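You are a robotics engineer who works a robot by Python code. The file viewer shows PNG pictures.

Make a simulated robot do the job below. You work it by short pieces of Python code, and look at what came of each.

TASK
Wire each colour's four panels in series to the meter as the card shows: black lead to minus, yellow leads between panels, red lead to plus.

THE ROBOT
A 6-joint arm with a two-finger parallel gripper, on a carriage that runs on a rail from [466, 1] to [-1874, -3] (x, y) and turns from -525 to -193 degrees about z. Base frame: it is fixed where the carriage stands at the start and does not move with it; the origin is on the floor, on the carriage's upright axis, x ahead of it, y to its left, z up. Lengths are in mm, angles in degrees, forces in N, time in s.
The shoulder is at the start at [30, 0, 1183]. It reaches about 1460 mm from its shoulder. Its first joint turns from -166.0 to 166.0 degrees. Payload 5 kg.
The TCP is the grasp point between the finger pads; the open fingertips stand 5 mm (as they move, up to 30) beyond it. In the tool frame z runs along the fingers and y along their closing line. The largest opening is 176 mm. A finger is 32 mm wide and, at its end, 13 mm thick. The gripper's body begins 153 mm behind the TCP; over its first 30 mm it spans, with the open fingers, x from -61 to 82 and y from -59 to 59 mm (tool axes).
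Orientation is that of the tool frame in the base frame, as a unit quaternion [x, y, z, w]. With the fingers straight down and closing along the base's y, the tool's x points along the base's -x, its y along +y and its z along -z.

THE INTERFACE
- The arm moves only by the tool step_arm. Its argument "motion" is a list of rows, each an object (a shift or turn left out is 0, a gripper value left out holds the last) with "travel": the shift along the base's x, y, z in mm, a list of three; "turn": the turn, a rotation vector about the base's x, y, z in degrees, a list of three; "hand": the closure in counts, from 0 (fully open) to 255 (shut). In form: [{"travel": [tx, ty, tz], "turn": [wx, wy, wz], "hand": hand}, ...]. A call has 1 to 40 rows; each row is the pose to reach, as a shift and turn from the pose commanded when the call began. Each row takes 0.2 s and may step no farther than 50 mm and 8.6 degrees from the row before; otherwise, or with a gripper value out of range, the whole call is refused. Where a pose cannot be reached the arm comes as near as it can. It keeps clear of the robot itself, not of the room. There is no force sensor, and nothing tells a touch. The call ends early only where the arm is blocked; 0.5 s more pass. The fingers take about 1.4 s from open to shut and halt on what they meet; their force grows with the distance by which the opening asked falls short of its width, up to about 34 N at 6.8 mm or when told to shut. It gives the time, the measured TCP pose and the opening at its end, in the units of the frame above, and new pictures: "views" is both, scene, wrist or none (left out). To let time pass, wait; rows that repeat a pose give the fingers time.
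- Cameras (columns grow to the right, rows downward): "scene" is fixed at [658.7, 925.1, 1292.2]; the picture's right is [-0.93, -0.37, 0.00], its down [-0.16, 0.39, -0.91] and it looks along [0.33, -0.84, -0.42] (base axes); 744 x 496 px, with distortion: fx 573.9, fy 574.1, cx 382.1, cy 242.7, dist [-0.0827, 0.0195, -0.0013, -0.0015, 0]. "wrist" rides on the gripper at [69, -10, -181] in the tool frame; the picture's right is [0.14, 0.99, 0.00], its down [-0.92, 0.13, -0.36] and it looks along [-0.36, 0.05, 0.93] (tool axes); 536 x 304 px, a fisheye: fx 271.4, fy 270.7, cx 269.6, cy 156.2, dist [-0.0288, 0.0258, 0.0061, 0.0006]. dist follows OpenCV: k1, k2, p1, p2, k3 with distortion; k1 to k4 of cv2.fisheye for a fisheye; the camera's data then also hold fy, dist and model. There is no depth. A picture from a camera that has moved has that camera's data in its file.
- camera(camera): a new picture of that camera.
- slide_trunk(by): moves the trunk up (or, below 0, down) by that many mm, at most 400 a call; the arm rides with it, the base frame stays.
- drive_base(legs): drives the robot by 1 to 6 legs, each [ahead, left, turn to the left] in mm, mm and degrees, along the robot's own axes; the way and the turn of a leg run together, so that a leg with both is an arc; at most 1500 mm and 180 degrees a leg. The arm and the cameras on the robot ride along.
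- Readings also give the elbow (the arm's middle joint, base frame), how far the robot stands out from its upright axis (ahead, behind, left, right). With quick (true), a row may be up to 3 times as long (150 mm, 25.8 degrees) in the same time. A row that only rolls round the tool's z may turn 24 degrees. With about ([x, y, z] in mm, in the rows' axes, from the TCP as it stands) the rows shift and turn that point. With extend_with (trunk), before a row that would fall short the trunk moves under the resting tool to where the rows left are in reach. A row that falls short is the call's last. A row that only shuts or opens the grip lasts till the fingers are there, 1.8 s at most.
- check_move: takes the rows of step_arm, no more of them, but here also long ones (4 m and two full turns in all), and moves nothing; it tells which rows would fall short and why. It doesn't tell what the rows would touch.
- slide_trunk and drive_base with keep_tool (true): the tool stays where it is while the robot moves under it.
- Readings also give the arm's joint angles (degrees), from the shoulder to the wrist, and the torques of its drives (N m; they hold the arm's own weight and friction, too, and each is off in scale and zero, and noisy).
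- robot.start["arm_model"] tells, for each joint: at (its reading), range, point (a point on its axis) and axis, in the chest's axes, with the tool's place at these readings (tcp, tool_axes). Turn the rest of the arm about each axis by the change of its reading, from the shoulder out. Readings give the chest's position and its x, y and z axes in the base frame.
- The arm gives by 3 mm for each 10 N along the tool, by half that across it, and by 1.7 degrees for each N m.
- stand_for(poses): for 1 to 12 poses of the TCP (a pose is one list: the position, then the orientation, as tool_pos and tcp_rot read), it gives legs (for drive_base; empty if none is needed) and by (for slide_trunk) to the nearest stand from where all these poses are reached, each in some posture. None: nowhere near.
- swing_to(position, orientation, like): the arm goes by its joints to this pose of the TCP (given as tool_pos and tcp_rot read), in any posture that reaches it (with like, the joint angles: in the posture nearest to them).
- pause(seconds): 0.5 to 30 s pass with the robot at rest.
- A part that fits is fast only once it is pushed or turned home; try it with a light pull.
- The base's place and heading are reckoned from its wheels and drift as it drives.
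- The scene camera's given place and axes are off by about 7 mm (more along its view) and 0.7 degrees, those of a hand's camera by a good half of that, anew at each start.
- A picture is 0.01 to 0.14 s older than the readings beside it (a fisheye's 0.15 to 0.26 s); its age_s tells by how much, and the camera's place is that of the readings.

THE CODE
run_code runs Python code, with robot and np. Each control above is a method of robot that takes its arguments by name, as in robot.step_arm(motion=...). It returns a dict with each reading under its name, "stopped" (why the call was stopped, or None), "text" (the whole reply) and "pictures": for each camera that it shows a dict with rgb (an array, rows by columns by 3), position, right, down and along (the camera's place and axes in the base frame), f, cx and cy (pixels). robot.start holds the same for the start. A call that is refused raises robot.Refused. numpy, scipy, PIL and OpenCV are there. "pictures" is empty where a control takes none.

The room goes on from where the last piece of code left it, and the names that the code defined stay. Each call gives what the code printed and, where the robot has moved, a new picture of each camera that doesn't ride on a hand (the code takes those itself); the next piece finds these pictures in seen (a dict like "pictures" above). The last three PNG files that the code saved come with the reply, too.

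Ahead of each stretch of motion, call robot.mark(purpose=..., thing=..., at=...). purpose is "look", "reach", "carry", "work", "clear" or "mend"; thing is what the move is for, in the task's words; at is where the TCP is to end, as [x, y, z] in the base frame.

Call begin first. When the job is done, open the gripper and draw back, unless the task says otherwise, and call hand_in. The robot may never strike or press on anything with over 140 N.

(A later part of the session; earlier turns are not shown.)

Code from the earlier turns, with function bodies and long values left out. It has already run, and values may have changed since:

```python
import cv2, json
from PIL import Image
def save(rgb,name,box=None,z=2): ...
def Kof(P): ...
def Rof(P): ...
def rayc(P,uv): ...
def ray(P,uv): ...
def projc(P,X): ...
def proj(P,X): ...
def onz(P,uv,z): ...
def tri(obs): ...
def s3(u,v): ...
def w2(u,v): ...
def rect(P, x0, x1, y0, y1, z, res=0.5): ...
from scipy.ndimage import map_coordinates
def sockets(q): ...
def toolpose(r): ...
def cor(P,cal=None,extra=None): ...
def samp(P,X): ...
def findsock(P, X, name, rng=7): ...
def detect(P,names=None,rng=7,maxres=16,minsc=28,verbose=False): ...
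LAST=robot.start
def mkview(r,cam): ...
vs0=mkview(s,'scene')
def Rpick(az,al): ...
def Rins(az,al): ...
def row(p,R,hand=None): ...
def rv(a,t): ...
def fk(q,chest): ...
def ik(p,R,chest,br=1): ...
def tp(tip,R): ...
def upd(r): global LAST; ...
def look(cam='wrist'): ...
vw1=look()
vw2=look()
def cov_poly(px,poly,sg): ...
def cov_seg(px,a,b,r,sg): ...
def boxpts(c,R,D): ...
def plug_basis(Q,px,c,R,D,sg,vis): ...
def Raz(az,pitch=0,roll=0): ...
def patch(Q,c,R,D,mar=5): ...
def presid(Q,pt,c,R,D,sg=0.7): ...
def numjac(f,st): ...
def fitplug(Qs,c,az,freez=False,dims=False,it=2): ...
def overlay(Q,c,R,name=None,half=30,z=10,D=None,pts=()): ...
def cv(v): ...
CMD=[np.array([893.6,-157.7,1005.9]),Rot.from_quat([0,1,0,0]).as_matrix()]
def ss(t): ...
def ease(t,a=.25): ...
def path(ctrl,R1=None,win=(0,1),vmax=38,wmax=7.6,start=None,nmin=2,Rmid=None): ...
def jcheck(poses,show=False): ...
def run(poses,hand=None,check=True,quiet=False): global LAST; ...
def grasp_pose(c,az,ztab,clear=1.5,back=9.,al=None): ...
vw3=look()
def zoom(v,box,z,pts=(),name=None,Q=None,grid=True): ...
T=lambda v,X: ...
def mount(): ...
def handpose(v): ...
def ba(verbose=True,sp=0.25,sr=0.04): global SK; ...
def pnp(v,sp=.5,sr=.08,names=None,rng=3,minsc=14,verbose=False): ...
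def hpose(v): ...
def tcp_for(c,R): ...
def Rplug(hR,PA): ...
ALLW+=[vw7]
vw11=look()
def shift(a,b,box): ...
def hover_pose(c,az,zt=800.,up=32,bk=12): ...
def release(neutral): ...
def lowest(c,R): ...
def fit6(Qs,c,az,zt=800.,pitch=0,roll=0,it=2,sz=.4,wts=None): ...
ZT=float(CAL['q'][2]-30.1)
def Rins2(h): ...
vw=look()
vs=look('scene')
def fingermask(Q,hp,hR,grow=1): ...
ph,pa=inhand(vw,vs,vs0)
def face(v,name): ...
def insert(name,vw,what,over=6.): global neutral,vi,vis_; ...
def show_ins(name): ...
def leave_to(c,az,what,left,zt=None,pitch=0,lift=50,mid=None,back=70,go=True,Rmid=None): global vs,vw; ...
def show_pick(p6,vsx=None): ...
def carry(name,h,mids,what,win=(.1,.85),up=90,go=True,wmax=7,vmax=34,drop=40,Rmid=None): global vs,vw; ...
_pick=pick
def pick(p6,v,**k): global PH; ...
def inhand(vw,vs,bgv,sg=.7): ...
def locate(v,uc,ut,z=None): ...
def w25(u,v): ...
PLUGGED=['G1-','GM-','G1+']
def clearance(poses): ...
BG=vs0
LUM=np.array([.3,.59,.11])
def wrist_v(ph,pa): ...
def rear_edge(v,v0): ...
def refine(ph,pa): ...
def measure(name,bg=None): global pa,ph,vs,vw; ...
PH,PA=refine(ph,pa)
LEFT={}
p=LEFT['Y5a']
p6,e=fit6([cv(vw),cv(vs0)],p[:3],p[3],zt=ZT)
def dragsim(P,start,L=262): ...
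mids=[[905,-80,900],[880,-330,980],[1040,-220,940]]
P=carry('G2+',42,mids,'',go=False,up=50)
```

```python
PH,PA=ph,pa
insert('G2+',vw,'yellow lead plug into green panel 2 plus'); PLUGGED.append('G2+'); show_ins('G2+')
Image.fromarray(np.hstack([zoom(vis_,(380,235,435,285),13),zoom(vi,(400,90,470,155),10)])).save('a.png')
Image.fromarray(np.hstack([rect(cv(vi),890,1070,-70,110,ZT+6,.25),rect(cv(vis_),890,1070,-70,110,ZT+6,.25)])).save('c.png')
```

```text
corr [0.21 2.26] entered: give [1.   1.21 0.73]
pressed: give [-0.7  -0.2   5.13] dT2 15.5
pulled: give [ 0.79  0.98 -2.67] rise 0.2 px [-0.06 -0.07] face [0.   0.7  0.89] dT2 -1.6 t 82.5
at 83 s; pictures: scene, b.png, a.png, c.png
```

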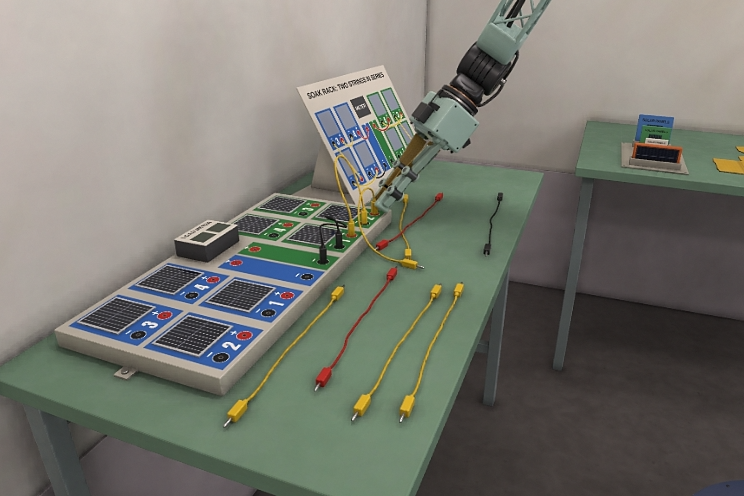

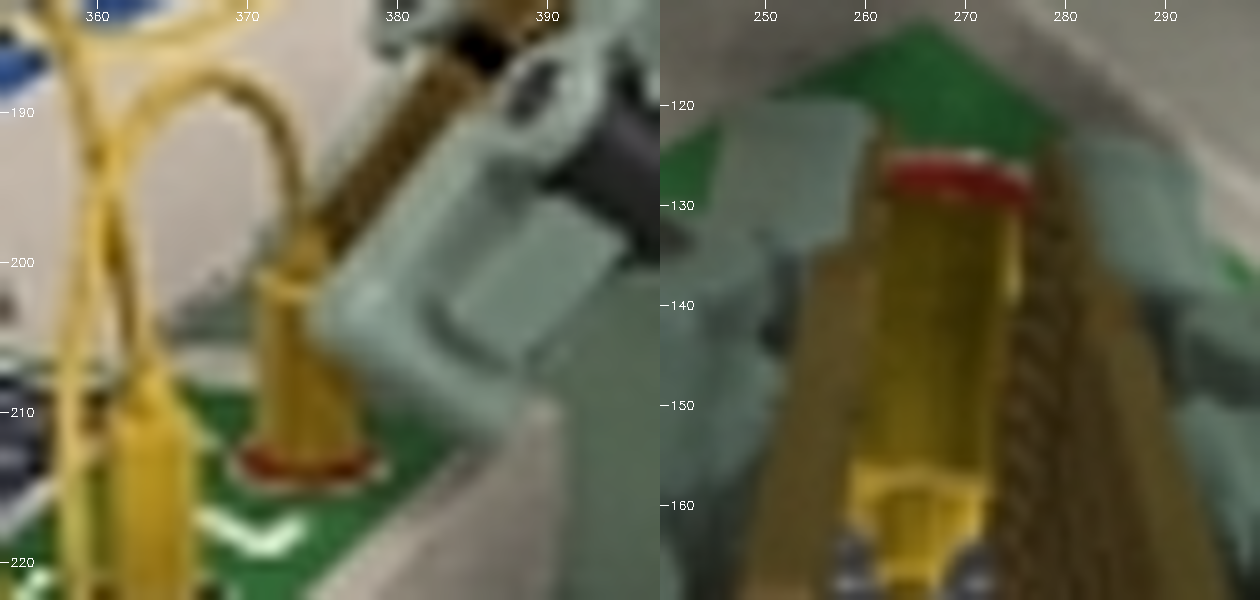

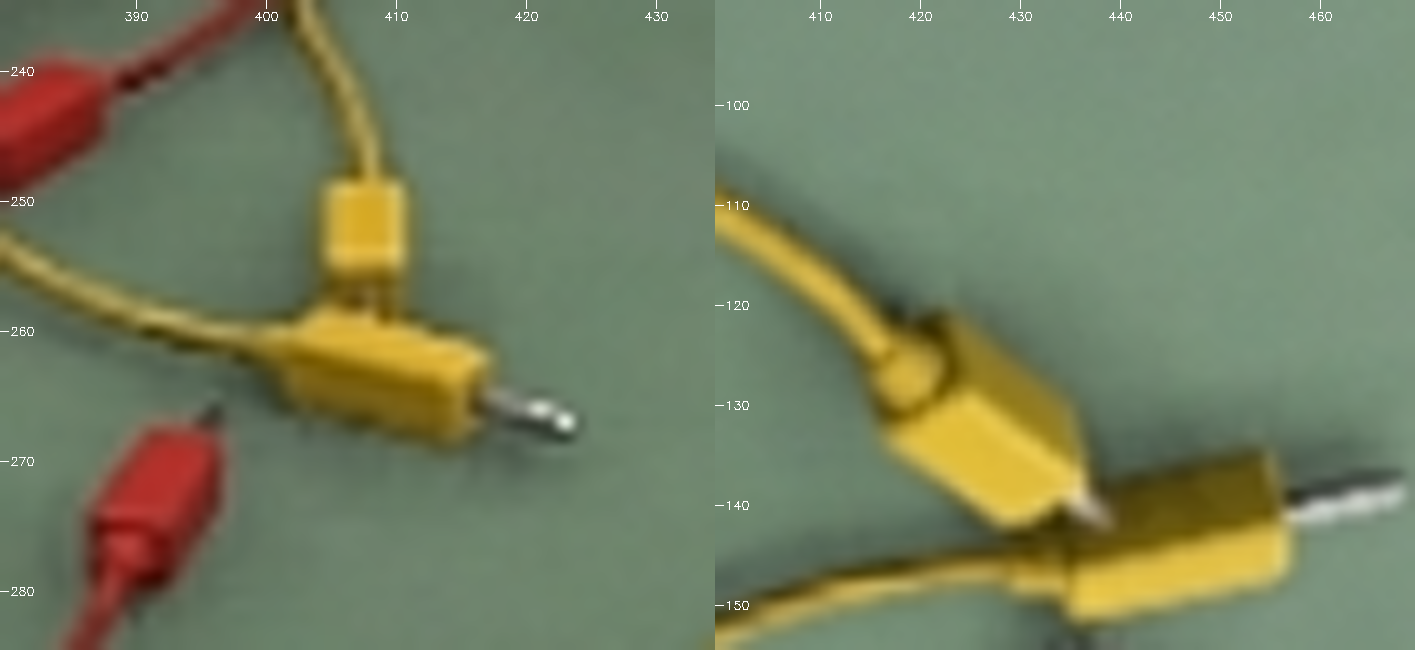

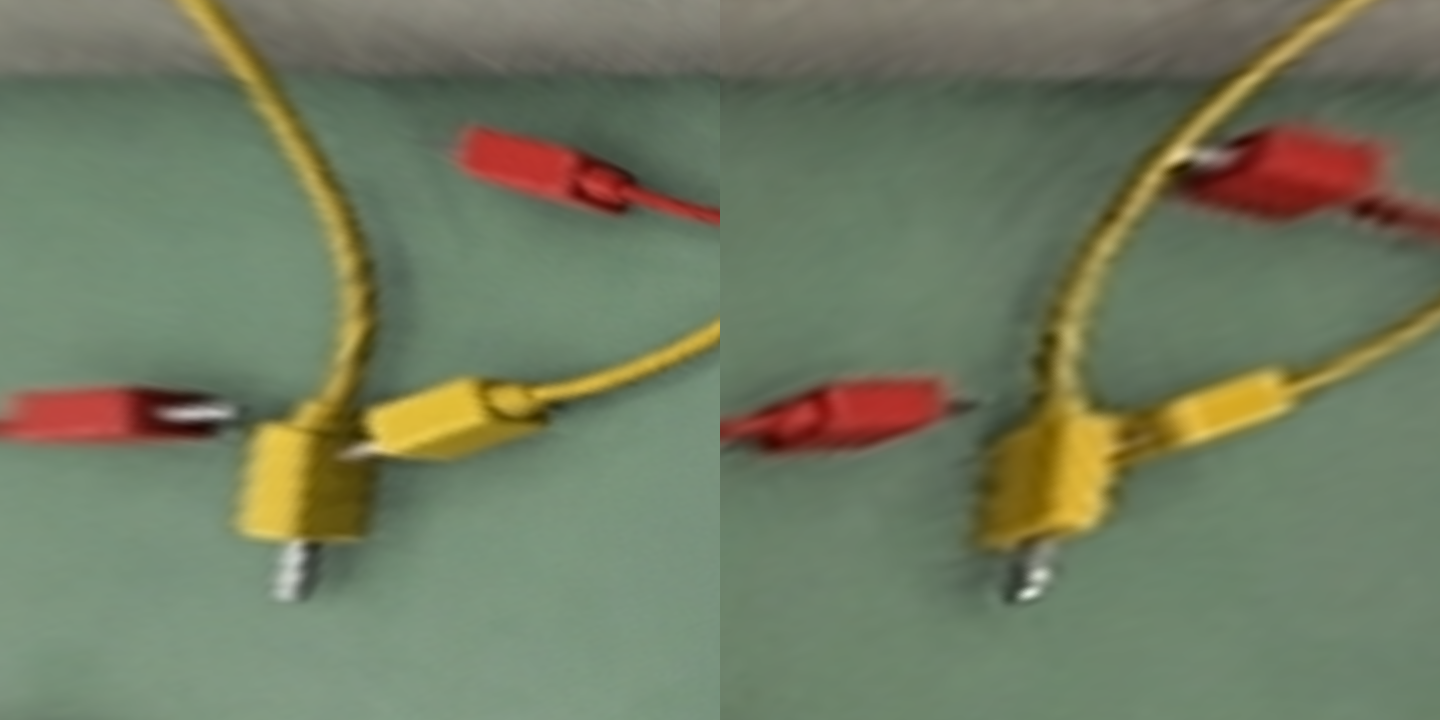

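```python
def c7(u,v): return (130+(u+.5)/7-.5,240+(v+.5)/7-.5)
def w25(u,v): return ((u+.5)/2.5-.5,(v+.5)/2.5-.5)
# panel height from matching the rectified panel between scene and wrist views
def ncc(a,b): a=a@LUM;b=b@LUM;a=cv2.GaussianBlur(a,(0,0),2);b=cv2.GaussianBlur(b,(0,0),2);a=a-a.mean();b=b-b.mean();return (a*b).sum()/np.sqrt((a*a).sum()*(b*b).sum())
for z in np.arange(830,838,1.):
    print(z,round(ncc(rect(cv(vw3),1100,1195,-138,-48,z).astype(float),rect(cv(vw2),1100,1195,-138,-48,z).astype(float)),3),round(ncc(rect(cv(vs0),1100,1195,-18,72,z).astype(float),rect(cv(vw3),1100,1195,-18,72,z).astype(float)),3))
def topview(v,x0,x1,y0,y1,z,res=.5,step=50):
    im=rect(cv(v),x0,x1,y0,y1,z,res).copy()
    for x in range(int(np.ceil(x0/step))*step,x1,step): r_=int((x1-x)/res); cv2.line(im,(0,r_),(12,r_),(255,255,0),1); cv2.putText(im,str(x),(14,r_+4),0,.45,(255,255,0),1)
    for y in range(int(np.ceil(y0/step))*step,y1,step): c_=int((y1-y)/res); cv2.line(im,(c_,0),(c_,12),(255,255,0),1); cv2.putText(im,str(y),(c_-14,26),0,.45,(255,255,0),1)
    return im
Image.fromarray(topview(vis_,1040,1380,-180,480,833,.45)).save('a.png')
pK,e=fitplug([cv(vs0),cv(vw2)],np.array([829,-87,805.7]),97); print(pK)
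```

```text
830.0 0.954 0.524
831.0 0.969 0.667
832.0 0.972 0.874
833.0 0.965 0.817
834.0 0.938 0.656
835.0 0.891 0.656
836.0 0.844 0.646
837.0 0.807 0.539
[829.32 -86.41 805.7   97.31  27.    12.    11.    16.  ]
at 83 s; pictures: a.png
```

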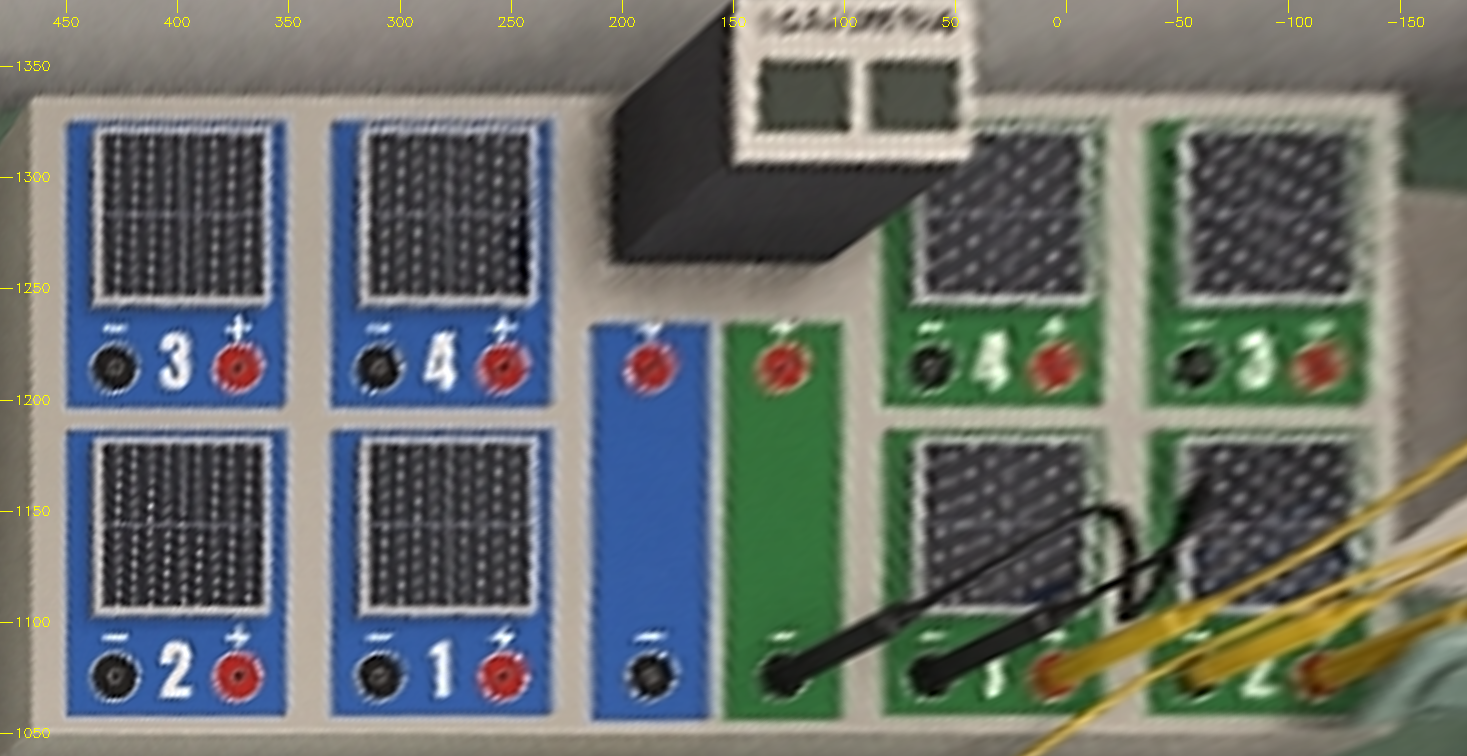

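```python
ZP=832.4
P=leave_to(pK[:3],pK[3],'','',go=False,lift=30); print(); clearance(P[2:])
leave_to(pK[:3],pK[3],'black lead plug','yellow lead plug in green panel 2 plus',lift=30)
p6,e=fit6([cv(vw),cv(vs0)],pK[:3],pK[3],zt=ZT); print(p6,e); show_pick(p6,vs0)
```

```text
rows 25 min [  20.8    40.66   92.77   33.43   36.5  -127.1 ] max [ 27.93  50.02 102.8   74.4   72.9   27.27] step [ 1.03  1.99  2.34  5.46  2.67 11.61]
[1078.33 -120.2   859.58];[1065.17 -130.15  881.65];[1051.14 -137.2   897.81];[1044.08 -140.05  902.62];[1038.09 -142.11  905.31];[1031.8  -143.76  907.26];[1024.79 -145.06  908.76];[1017.07 -145.99  909.83];[1008.66 -146.55  910.46];[ 999.58 -146.73  910.66];[ 989.86 -146.52  910.44];[ 979.58 -145.94  909.79];[ 968.78 -144.98  908.72];[ 957.56 -143.65  907.24];[ 946.   -141.97  905.33];[ 934.19 -139.95  903.01];[ 922.27 -137.61  900.26];[ 910.34 -134.99  897.08];[ 898.56 -132.1   893.47];[ 887.05 -128.97  889.41];[ 875.74 -125.59  884.76];[ 862.88 -121.34  878.11];[ 844.72 -114.43  863.48];[ 832.84 -107.79  839.73];[ 831.84 -106.05  830.77];
{'G2+': 45}
rows 25 min [  20.8    40.66   92.77   33.43   36.5  -127.1 ] max [ 27.93  50.02 102.8   74.4   72.9   27.27] step [ 1.03  1.99  2.34  5.46  2.67 11.61]
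t 88.6 pos [831.5, -117.6, 860.7] err [-0.81  0.73 -1.23] [ 0.21  0.29 -0.03] w 30.8 stop None
pnp 7 [ 0.09 -0.1  -0.8   0.06  0.2   0.01] rms 0.08
[829.43 -86.83 805.72  96.68   1.5   -0.64] 7.861664643286669
at 89 s; pictures: scene, a.png, b.png
```

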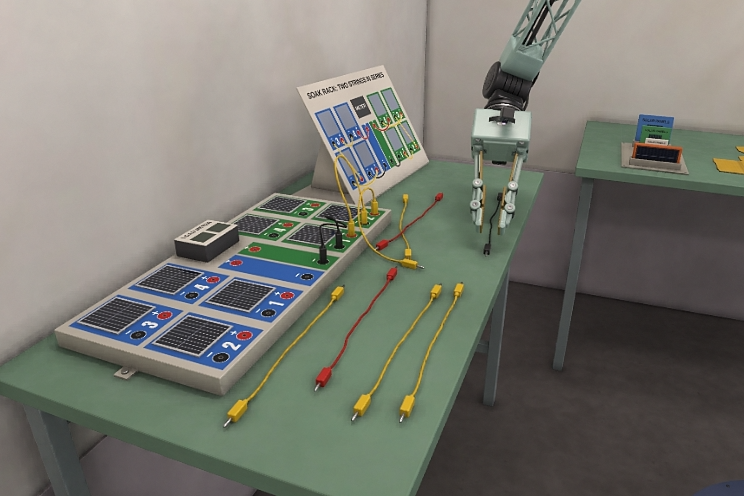

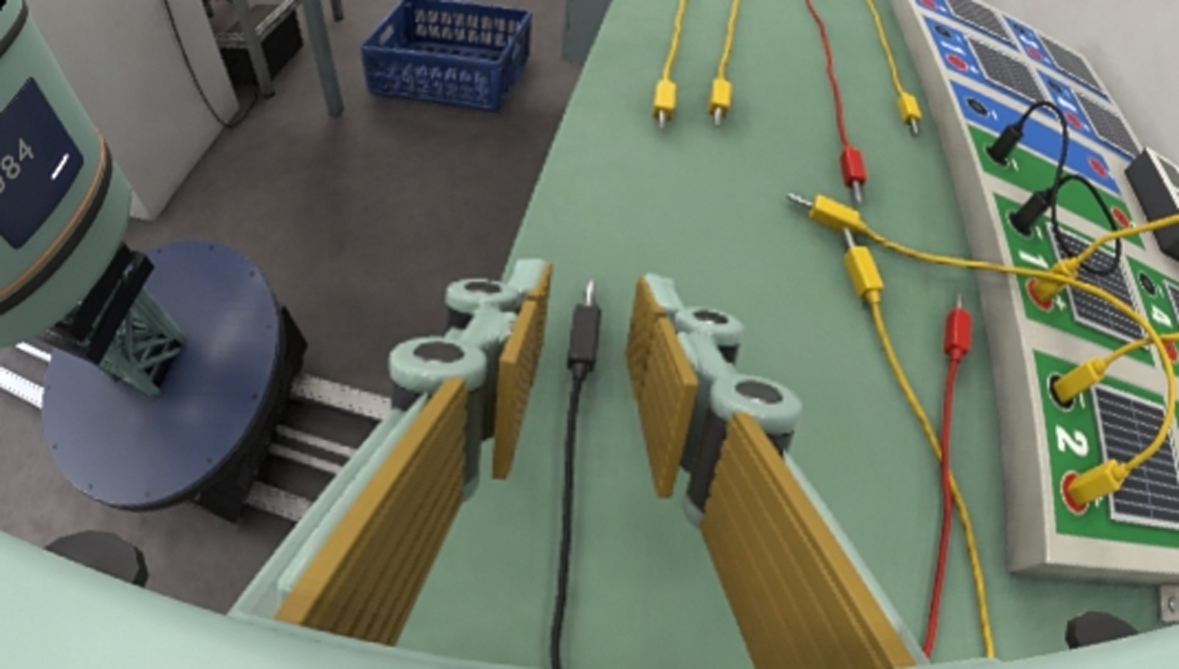

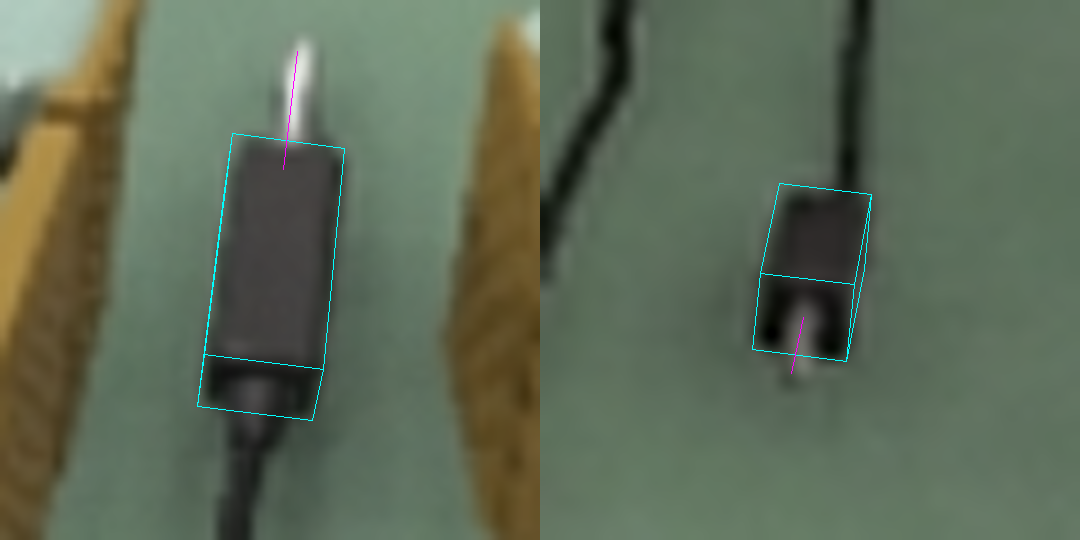

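```python
def pick(p6,v,**k):
    global PH
    r=_pick(p6,v,**k); PH=PH+np.array([-PA[2],0,PA[0]])*0.45+PA*0.5; PH[1]=1.1; return r
p6[4]=0; pick(p6,vw); assert 10.5<LAST['grip_width']<13.5
Ri=Rins2(45); top=tcp_for([1105,415,1105],Ri)
P=path([CMD[0]+[0,0,220],[850,-80,1240],[900,250,1170],top],Ri,win=(.1,.9),vmax=36); print(jcheck(P,True))
for q,Rq in P: print((q+Rq@PH).round(),end=';')
robot.mark(purpose='carry',thing='black lead',at=top.tolist())
run(P); vw=look(); vs=look('scene'); pnp(vw,verbose=True); save(vw['rgb'],'a.png',None,2.2)
```

```text
t 90.6 pos [831.3, -109.6, 831.0] err [ 0.32 -0.42 -1.75] [0.21 0.34 0.09] w 12.1 stop None
PH [-5.76  1.2  33.54] alpha 50.0 n 3 off [-0.09  0.42 -0.84] [-0.47  0.3  -1.27]
rows 30 min [-17.45  18.34  89.77  34.1   25.74 -72.9 ] max [ 27.42  52.1  107.38  50.66  74.87  28.98] step [2.32 2.91 3.87 3.36 3.79 7.86]
True
[829. -87. 815.];[830. -86. 841.];[830. -85. 876.];[831. -82. 911.];[833. -78. 945.];[836. -70. 978.];[ 839.  -63. 1003.];[ 843.  -55. 1023.];[ 847.  -45. 1041.];[ 852.  -33. 1058.];[ 857.  -20. 1073.];[ 863.   -5. 1086.];[ 869.   11. 1098.];[ 876.   29. 1109.];[ 884.   49. 1118.];[ 892.   71. 1125.];[ 902.   93. 1131.];[ 912.  117. 1136.];[ 922.  142. 1139.];[ 934.  169. 1140.];[ 947.  195. 1141.];[ 960.  223. 1140.];[ 976.  253. 1138.];[ 994.  284. 1134.];[1013.  313. 1130.];[1033.  341. 1124.];[1055.  368. 1118.];[1079.  393. 1111.];[1098.  410. 1107.];[1105.  415. 1105.];t 97.2 pos [1086.9, 396.2, 1128.5] err [-0.19  0.66  1.01] [ 0.29  0.16 -0.22] w 12.1 stop None
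pnp 1 [-0.63  0.37  0.09 -0.08 -0.11 -0.08] rms 0.06
at 97 s; pictures: scene, a.png
```

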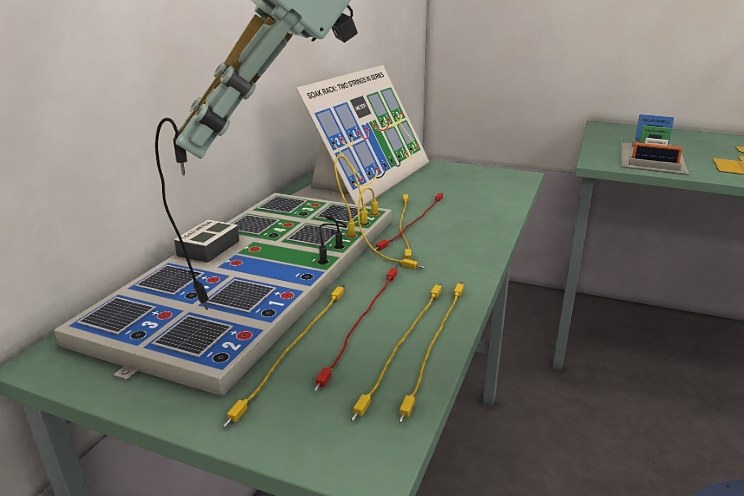

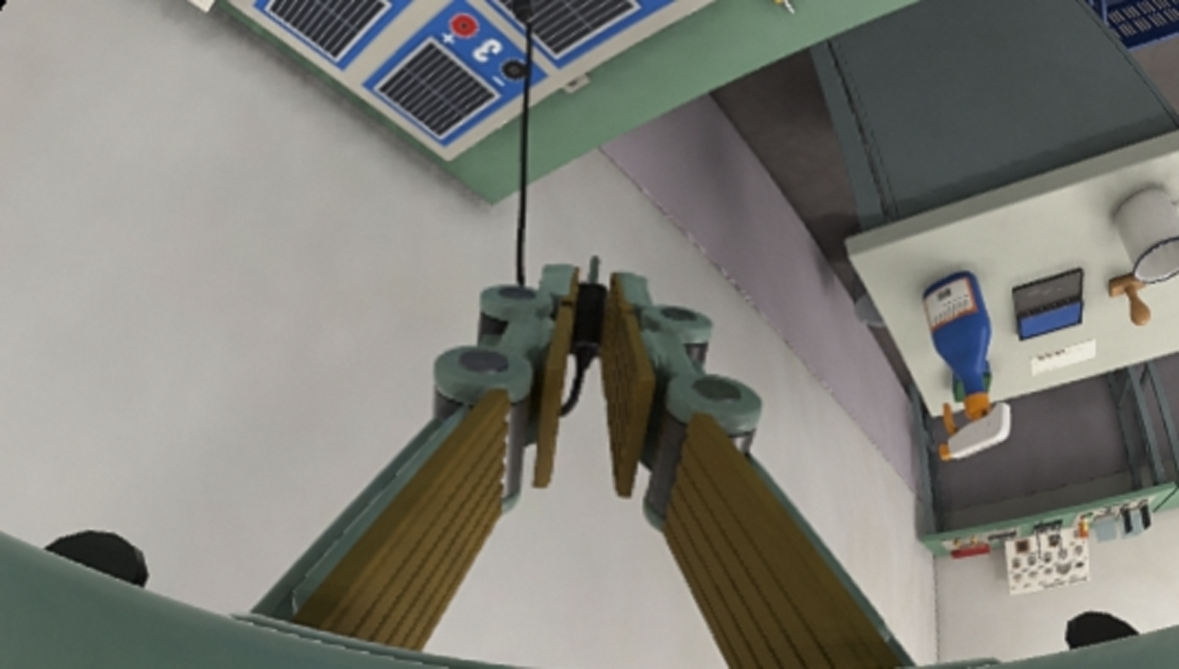

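```python
Hh,e=tri([(cv(vs),(198.3,285)),(cv(vw),(237.2,7.5))]); print(Hh,e, 'tip~',onz(cv(vs),(207,309),Hh[2]-43))
print(inhand(vw,vs,vs0))
off=Hh-np.array([1105,415,1105]); print(off)
Image.fromarray(np.hstack([zoom(vs,(140,110,240,320),4),zoom(vw,(210,0,290,140),6)])).save('a.png')
```

```text
[1143.49  371.89  897.69] [array([-0.1, -0.1]), array([ 0.1, -0.1])] tip~ [1141.51  363.58  854.69]
in-hand shift (h, axis, pitch) [-1.05 -0.84  0.29] rms 4.7 npx 500
(array([-5.47,  1.1 , 32.85]), array([0.64, 0.  , 0.77]))
[  38.49  -43.11 -207.31]
at 97 s; pictures: a.png
```

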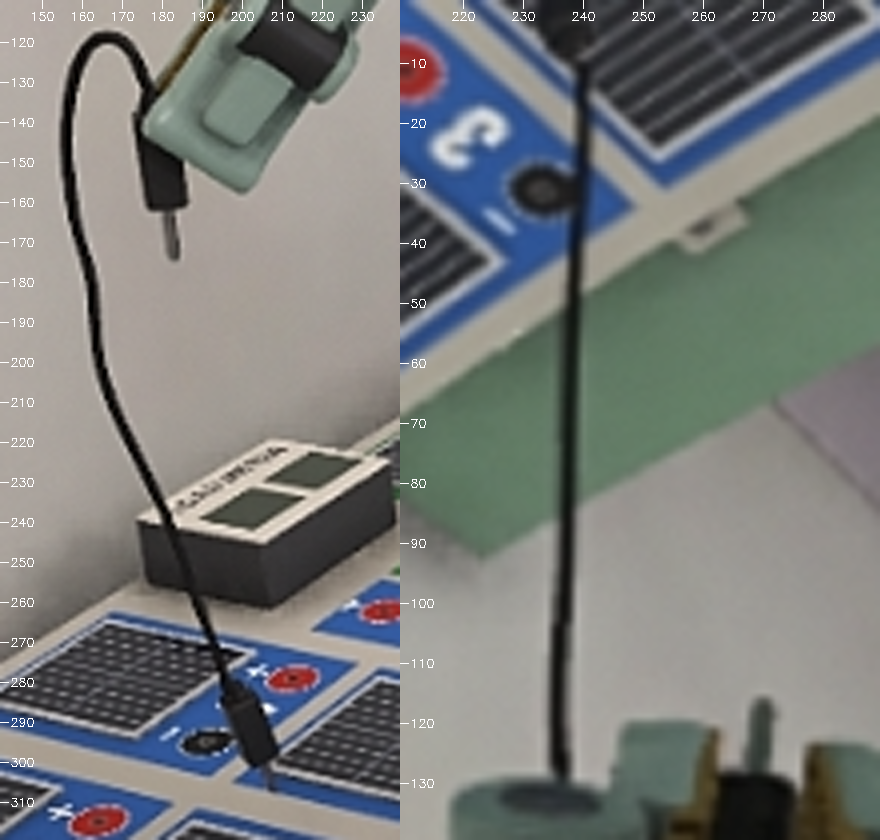

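```python
PH=PH-np.array([-PA[2],0,PA[0]])*0.5-PA*0.4
def lay(name,mids,what,h=None,go=True,vmax=28,drop=35,win=(0,.8)):
    Ri=CMD[1] if h is None else Rins2(h); hov=SK[name]+[0,0,38]
    P=path([tcp_for(c,Ri) for c in mids+[hov+[0,0,drop],hov]],Ri,vmax=vmax,win=win); ok=jcheck(P,True)
    for q,Rq in P: print((q+Rq@PH).round(),end=';')
    print(); clearance(P)
    if go:
        assert ok; robot.mark(purpose='carry',thing=what,at=P[-1][0].tolist()); run(P); measure(name)
BG=vs0
lay('BM-',[[1128,530,1100],[1128,480,1050],[1100,290,990]],'black lead plug to meter blue minus',h=42)
```

```text
rows 18 min [ -20.56   33.2    86.26   37.9    20.51 -130.44] max [ -1.53  42.25 108.24  96.61  26.43 -54.07] step [1.59 1.46 2.26 4.94 1.92 6.18]
[1106.  421. 1105.];[1110.  441. 1103.];[1116.  465. 1093.];[1119.  459. 1070.];[1117.  438. 1053.];[1115.  416. 1038.];[1112.  393. 1025.];[1109.  369. 1011.];[1106.  346.  998.];[1102.  323.  985.];[1099.  300.  971.];[1095.  277.  957.];[1092.  255.  942.];[1088.  233.  927.];[1085.  212.  910.];[1081.  194.  891.];[1079.  183.  874.];[1079.  182.  868.];
{'G1-': 65, 'GM-': 14}
t 101.5 pos [1060.9, 163.1, 888.5] err [ 0.43 -0.53 -1.26] [-0.22  0.37 -0.02] w 12.1 stop None
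pnp 8 [-1.17  0.41 -0.76 -0.19 -0.04  0.01] rms 0.1
in-hand shift (h, axis, pitch) [ 0.85  0.32 -0.54] rms 3.6 npx 233
rear edge 155.2 24 axis shift 0.77
tip-sock [-0.01 -1.03  8.22] [-0.01 -0.01 -1.  ] hand-cmd [-0.4  -1.49  0.86] ph [-5.7   1.1  35.04]
at 101 s; pictures: scene, c.png, a.png
```

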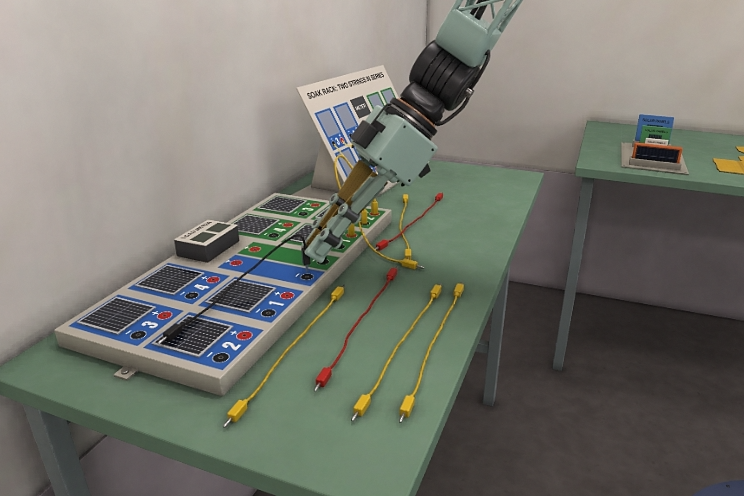

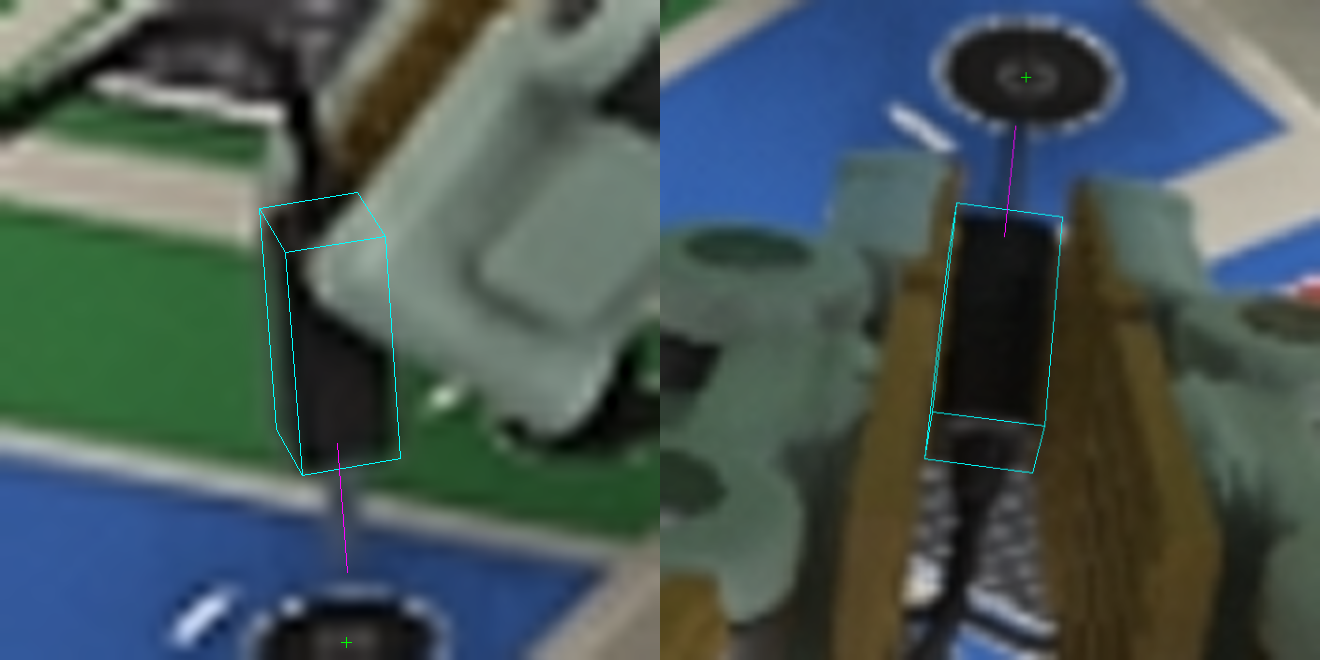

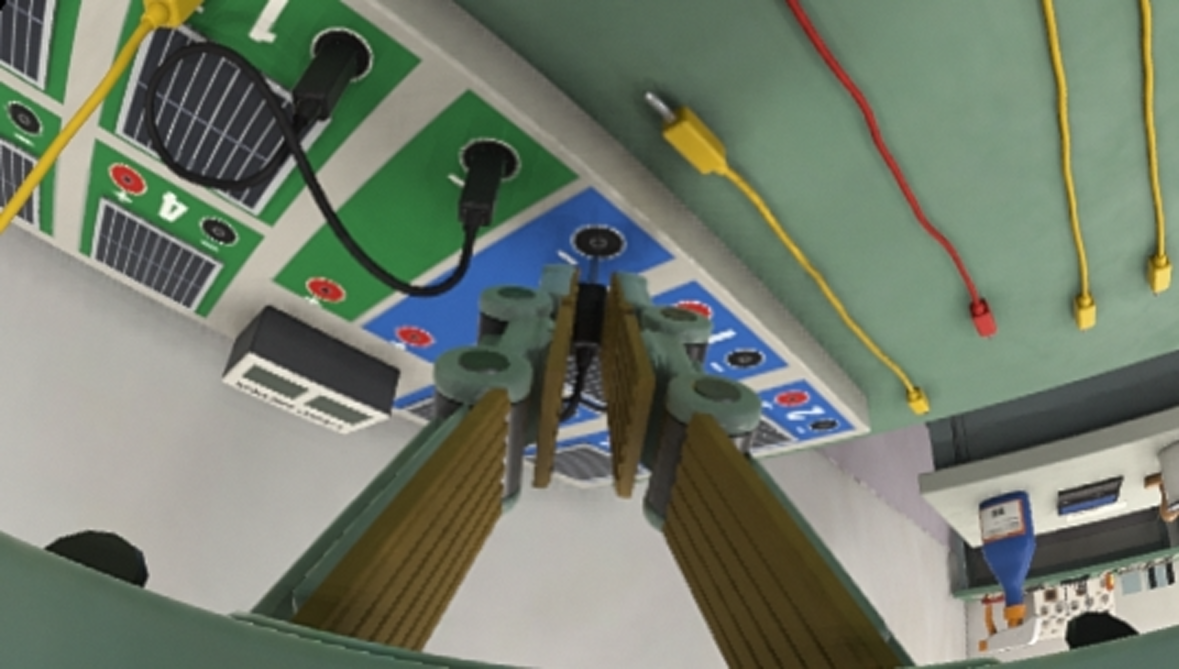

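```python
PH,PA=ph,pa
insert('BM-',vw,'black lead plug into meter blue minus'); PLUGGED.append('BM-'); show_ins('BM-')
d=np.abs(vis_['rgb'].astype(int)-vs0['rgb']).sum(2).clip(0,255).astype(np.uint8)
vd_=dict(vis_,rgb=np.dstack([d]*3)); vb=dict(vis_,rgb=(255*(vis_['rgb']/255.)**.6).astype(np.uint8))
Image.fromarray(np.hstack([zoom(vb,(145,305,205,360),13),zoom(vd_,(145,305,205,360),13)])).save('a.png')
```

```text
corr [-0.01  1.02] entered: give [-0.97  1.66  0.36]
pressed: give [-0.26  0.76  6.16] dT2 12.2
pulled: give [ 0.83  2.13 -1.64] rise 0.2 px [-0.37 -0.13] face [ 0.19  0.85 -0.55] dT2 -5.5 t 104.3
at 104 s; pictures: scene, b.png, a.png
```

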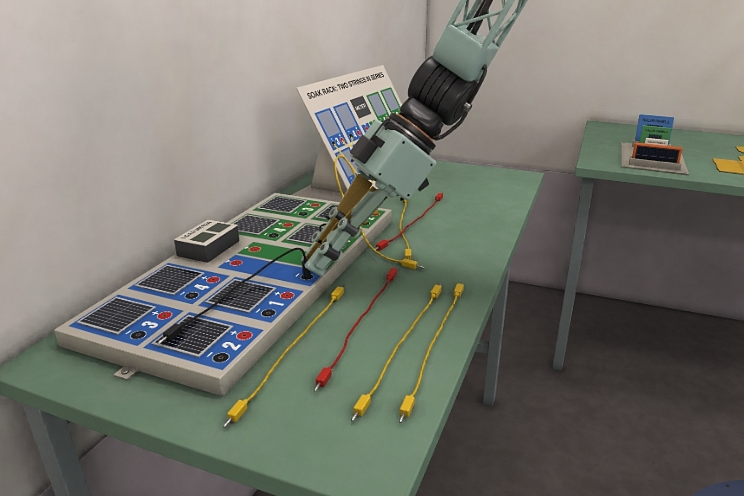

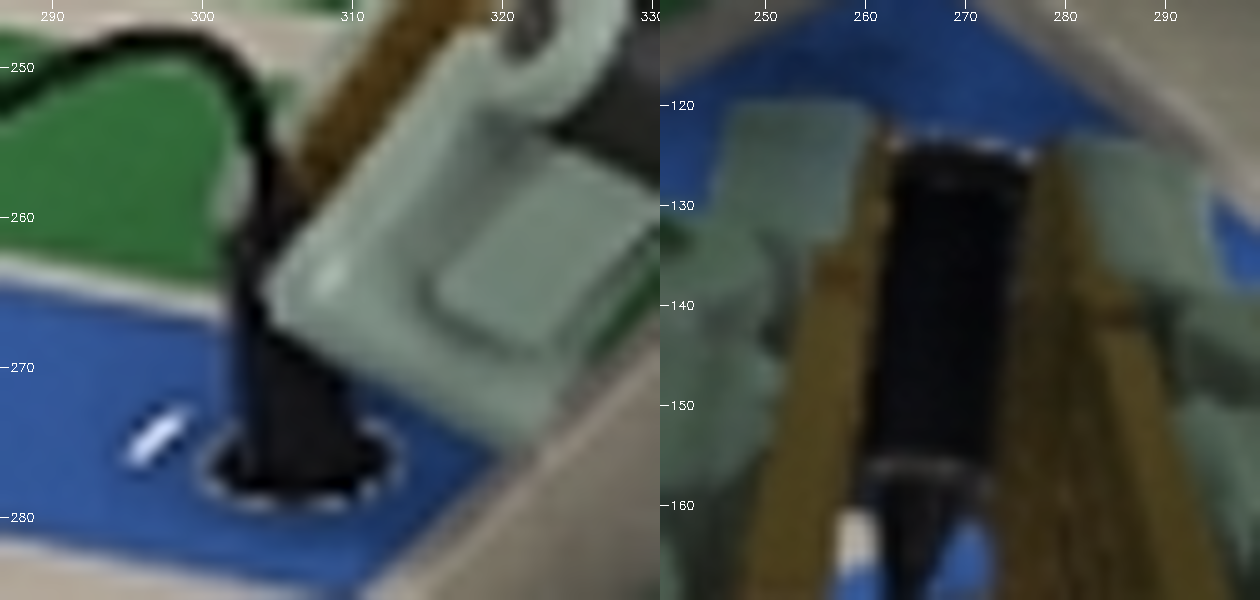

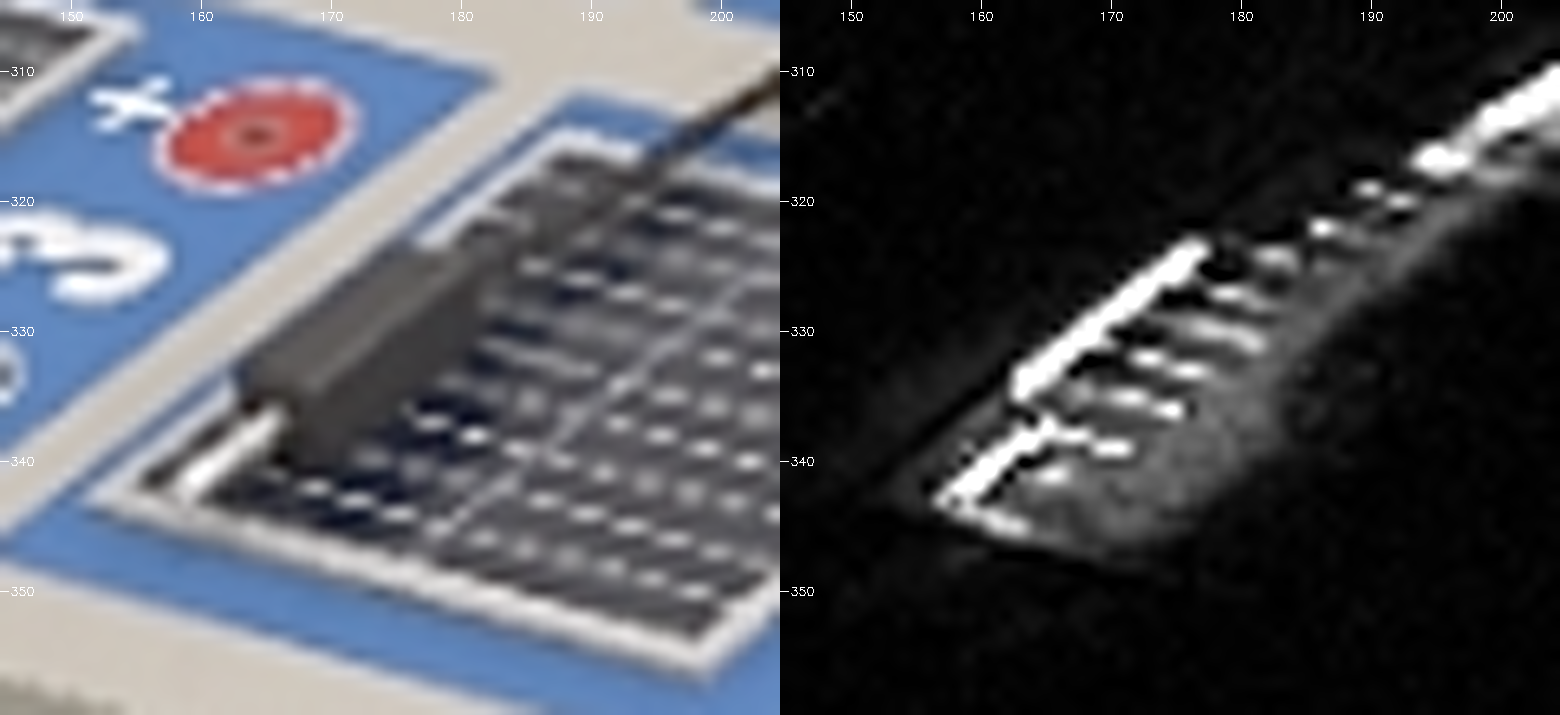

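```python
_presid=presid
def presid(Q,pt,c,R,D,sg=0.7):
    if 'bg' not in Q: return _presid(Q,pt,c,R,D,sg)
    px,I,vis=pt; A=plug_basis(Q,px,c,R,D,.6,vis); k=len(vis)+2; B=Q['bg'][px[:,1].astype(int),px[:,0].astype(int)].astype(float); out=[]
    for ch in range(3):
        M=np.c_[A[:,:k],A[:,k:]*B[:,ch:ch+1]/100,A[:,k]*.3]; co=np.linalg.solve(M.T@M+1e-4*np.eye(M.shape[1]),M.T@I[:,ch]); out.append(M@co-I[:,ch])
    return np.concatenate(out)
def sbg(v,b=None): return dict(cv(v),bg=(b or vs0)['rgb'])
def wbg(v,z):
    Q=cv(v); h,w=Q['rgb'].shape[:2]; uu,vv=np.meshgrid(np.arange(w),np.arange(h)); X=onz(Q,np.c_[uu.ravel(),vv.ravel()],z); uv=proj(cv(vs0),X).astype(np.float32)
    return dict(Q,bg=cv2.remap(vs0['rgb'],uv[:,0].reshape(h,w),uv[:,1].reshape(h,w),cv2.INTER_LINEAR))
X=onz(cv(vis_),(172,331),ZP+6); t=onz(cv(vis_),(158.5,342.5),ZP+6); az=np.degrees(np.arctan2(*(t-X)[[1,0]])); print(X,az)
p6,e=fit6([sbg(vis_)],X,az,zt=ZP); print(p6,e); pS=p6.copy(); vsp=vis_
P=leave_to(p6[:3],p6[3],'','',zt=ZP,go=False,lift=70,mid=[1080,300,990]); print(); clearance(P[2:])
overlay(cv(vis_),p6[:3],Raz(*p6[3:]),'b.png',half=22,z=15);
```

```text
[1169.4   409.38  838.4 ] 92.87700377572952
[1166.74  411.59  838.65   86.5     0.74   -1.47] 11.390207059625387
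rows 26 min [  -7.27   37.44   65.39   42.08   24.42 -136.1 ] max [ -0.84  61.35 110.17 101.9   61.36  65.95] step [ 0.62  2.6   2.57  9.84  3.   17.11]
[1078.76  182.63  860.93];[1068.35  174.48  885.81];[1062.6   175.48  916.36];[1063.6   180.06  926.95];[1065.4   184.67  933.03];[1067.52  189.66  937.45];[1070.08  195.68  941.21];[1073.07  202.7   944.32];[1076.45  210.64  946.77];[1080.21  219.41  948.6 ];[1084.31  228.93  949.79];[1088.73  239.08  950.37];[1093.41  249.76  950.37];[1098.34  260.84  949.78];[1103.45  272.2   948.63];[1108.71  283.72  946.93];[1114.06  295.28  944.7 ];[1119.44  306.73  941.94];[1124.8   317.97  938.66];[1130.07  328.88  934.84];[1135.18  339.34  930.49];[1140.43  349.77  925.26];[1147.2   361.99  917.32];[1158.49  379.66  898.09];[1165.02  389.88  872.79];[1165.53  391.83  863.6 ];
{'GM-': 37, 'BM-': 50}
at 104 s; pictures: b.png
```

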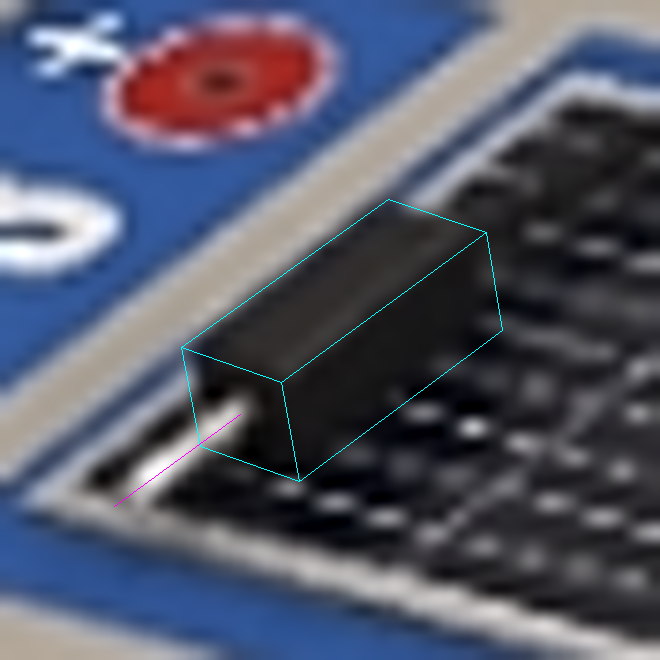

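```python
leave_to(p6[:3],p6[3],'black lead, second plug','black lead plug in meter blue minus',zt=ZP,lift=70,mid=[1080,300,990])
p6,e=fit6([wbg(vw,ZP),sbg(vsp)],pS[:3],pS[3],zt=ZP); print(p6,e); show_pick(p6,vsp)
print(fit6([cv(vw),sbg(vsp)],pS[:3],pS[3],zt=ZP))
```

```text
rows 26 min [  -7.27   37.44   65.39   42.08   24.42 -136.1 ] max [ -0.84  61.35 110.17 101.9   61.36  65.95] step [ 0.62  2.6   2.57  9.84  3.   17.11]
t 111.0 pos [1164.4, 380.4, 894.5] err [ 0.72  0.72 -0.25] [ 0.12 -0.05  0.35] w 30.8 stop None
pnp 1 [-0.29  0.15 -0.08 -0.02 -0.04 -0.01] rms 0.02
[1167.23  411.3   838.33   88.85   -1.31   -1.98] 12.466717663247579
(array([1166.23,  411.14,  838.96,   87.78,   -0.69,    8.06]), 15.05765987890327)
at 111 s; pictures: scene, a.png, b.png
```

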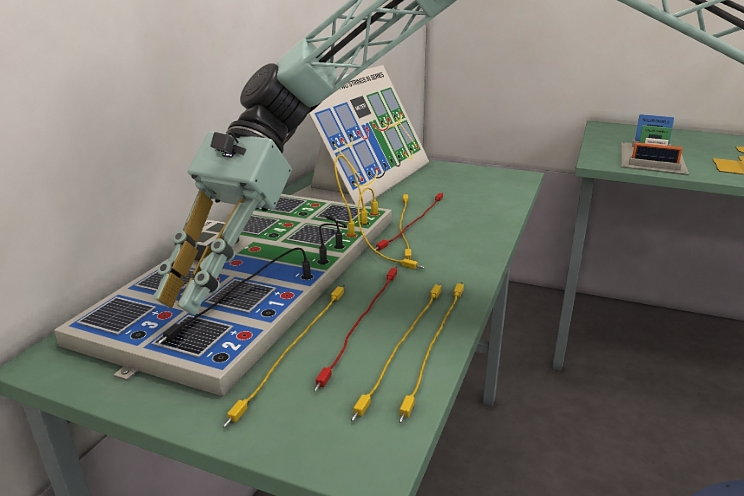

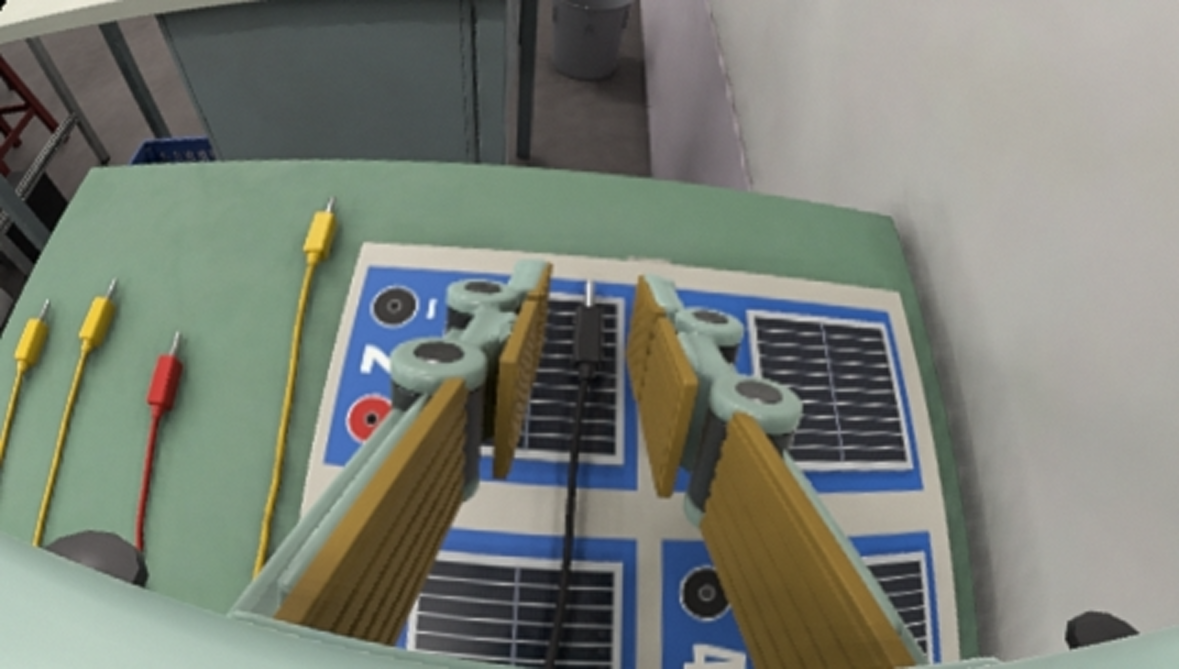

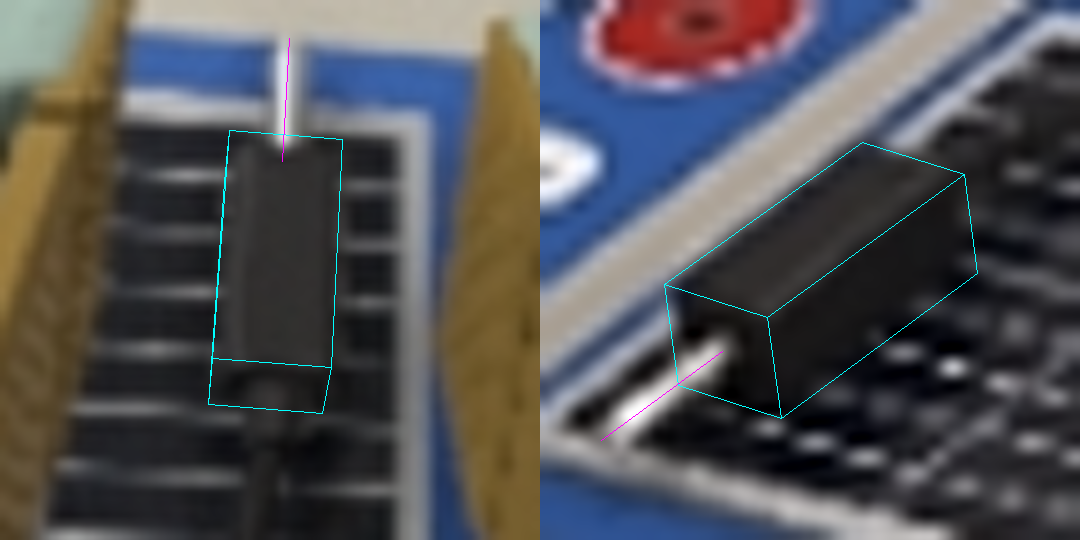

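```python
p6[:3]=[1167.1,410.5,838.4]; p6[3]=88.5; p6[4]=0
pick(p6,vw,zt=ZP)
mids=[[1165,350,925],[1110,315,935]]
P=carry('B1-',43,mids,'',go=False,up=45); print(); clearance(P)
carry('B1-',43,mids,'black lead plug to blue panel 1 minus',up=45)
```

```text
t 113.3 pos [1165.8, 390.5, 865.0] err [-0.2   1.86  0.07] [ 0.05 -0.01 -0.02] w 11.9 stop None
PH [-6.04  1.2  33.69] alpha 50.0 n 2 off [-0.71 -0.18 -0.21] [-0.52  0.12 -0.27]
rows 25 min [ -11.33   41.49   62.7    39.95   19.94 -128.85] max [ -7.25  64.2  106.1  102.24  62.07  64.87] step [ 0.39  1.74  2.84 13.51  3.34 20.48]
[1167.  410.  847.];[1163.  401.  868.];[1159.  392.  878.];[1157.  386.  884.];[1154.  381.  887.];[1152.  375.  891.];[1149.  370.  894.];[1146.  365.  897.];[1143.  359.  900.];[1140.  354.  903.];[1136.  349.  905.];[1133.  344.  907.];[1129.  340.  908.];[1126.  335.  909.];[1122.  331.  910.];[1118.  328.  911.];[1114.  324.  911.];[1111.  321.  911.];[1107.  319.  910.];[1104.  316.  909.];[1100.  314.  908.];[1096.  312.  905.];[1088.  309.  898.];[1079.  305.  876.];[1079.  305.  868.];
{'BM-': 60}
rows 25 min [ -11.33   41.49   62.7    39.95   19.94 -128.85] max [ -7.25  64.2  106.1  102.24  62.07  64.87] step [ 0.39  1.74  2.84 13.51  3.34 20.48]
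t 118.8 pos [1060.3, 284.5, 889.4] err [ 0.2  -1.33 -0.7 ] [ 0.23  0.15 -0.2 ] w 11.9 stop None
pnp 7 [ 0.09  0.28 -0.7  -0.08 -0.1   0.04] rms 0.08
in-hand shift (h, axis, pitch) [ 0.22 -0.82 -0.09] rms 4.8 npx 254
rear edge 155.9 15 axis shift 0.86
tip-sock [-0.06 -1.41  7.52] [-0.  0. -1.] hand-cmd [-0.19 -1.66 -0.97] ph [-6.22  1.1  34.55]
at 119 s; pictures: scene, c.png, a.png
```

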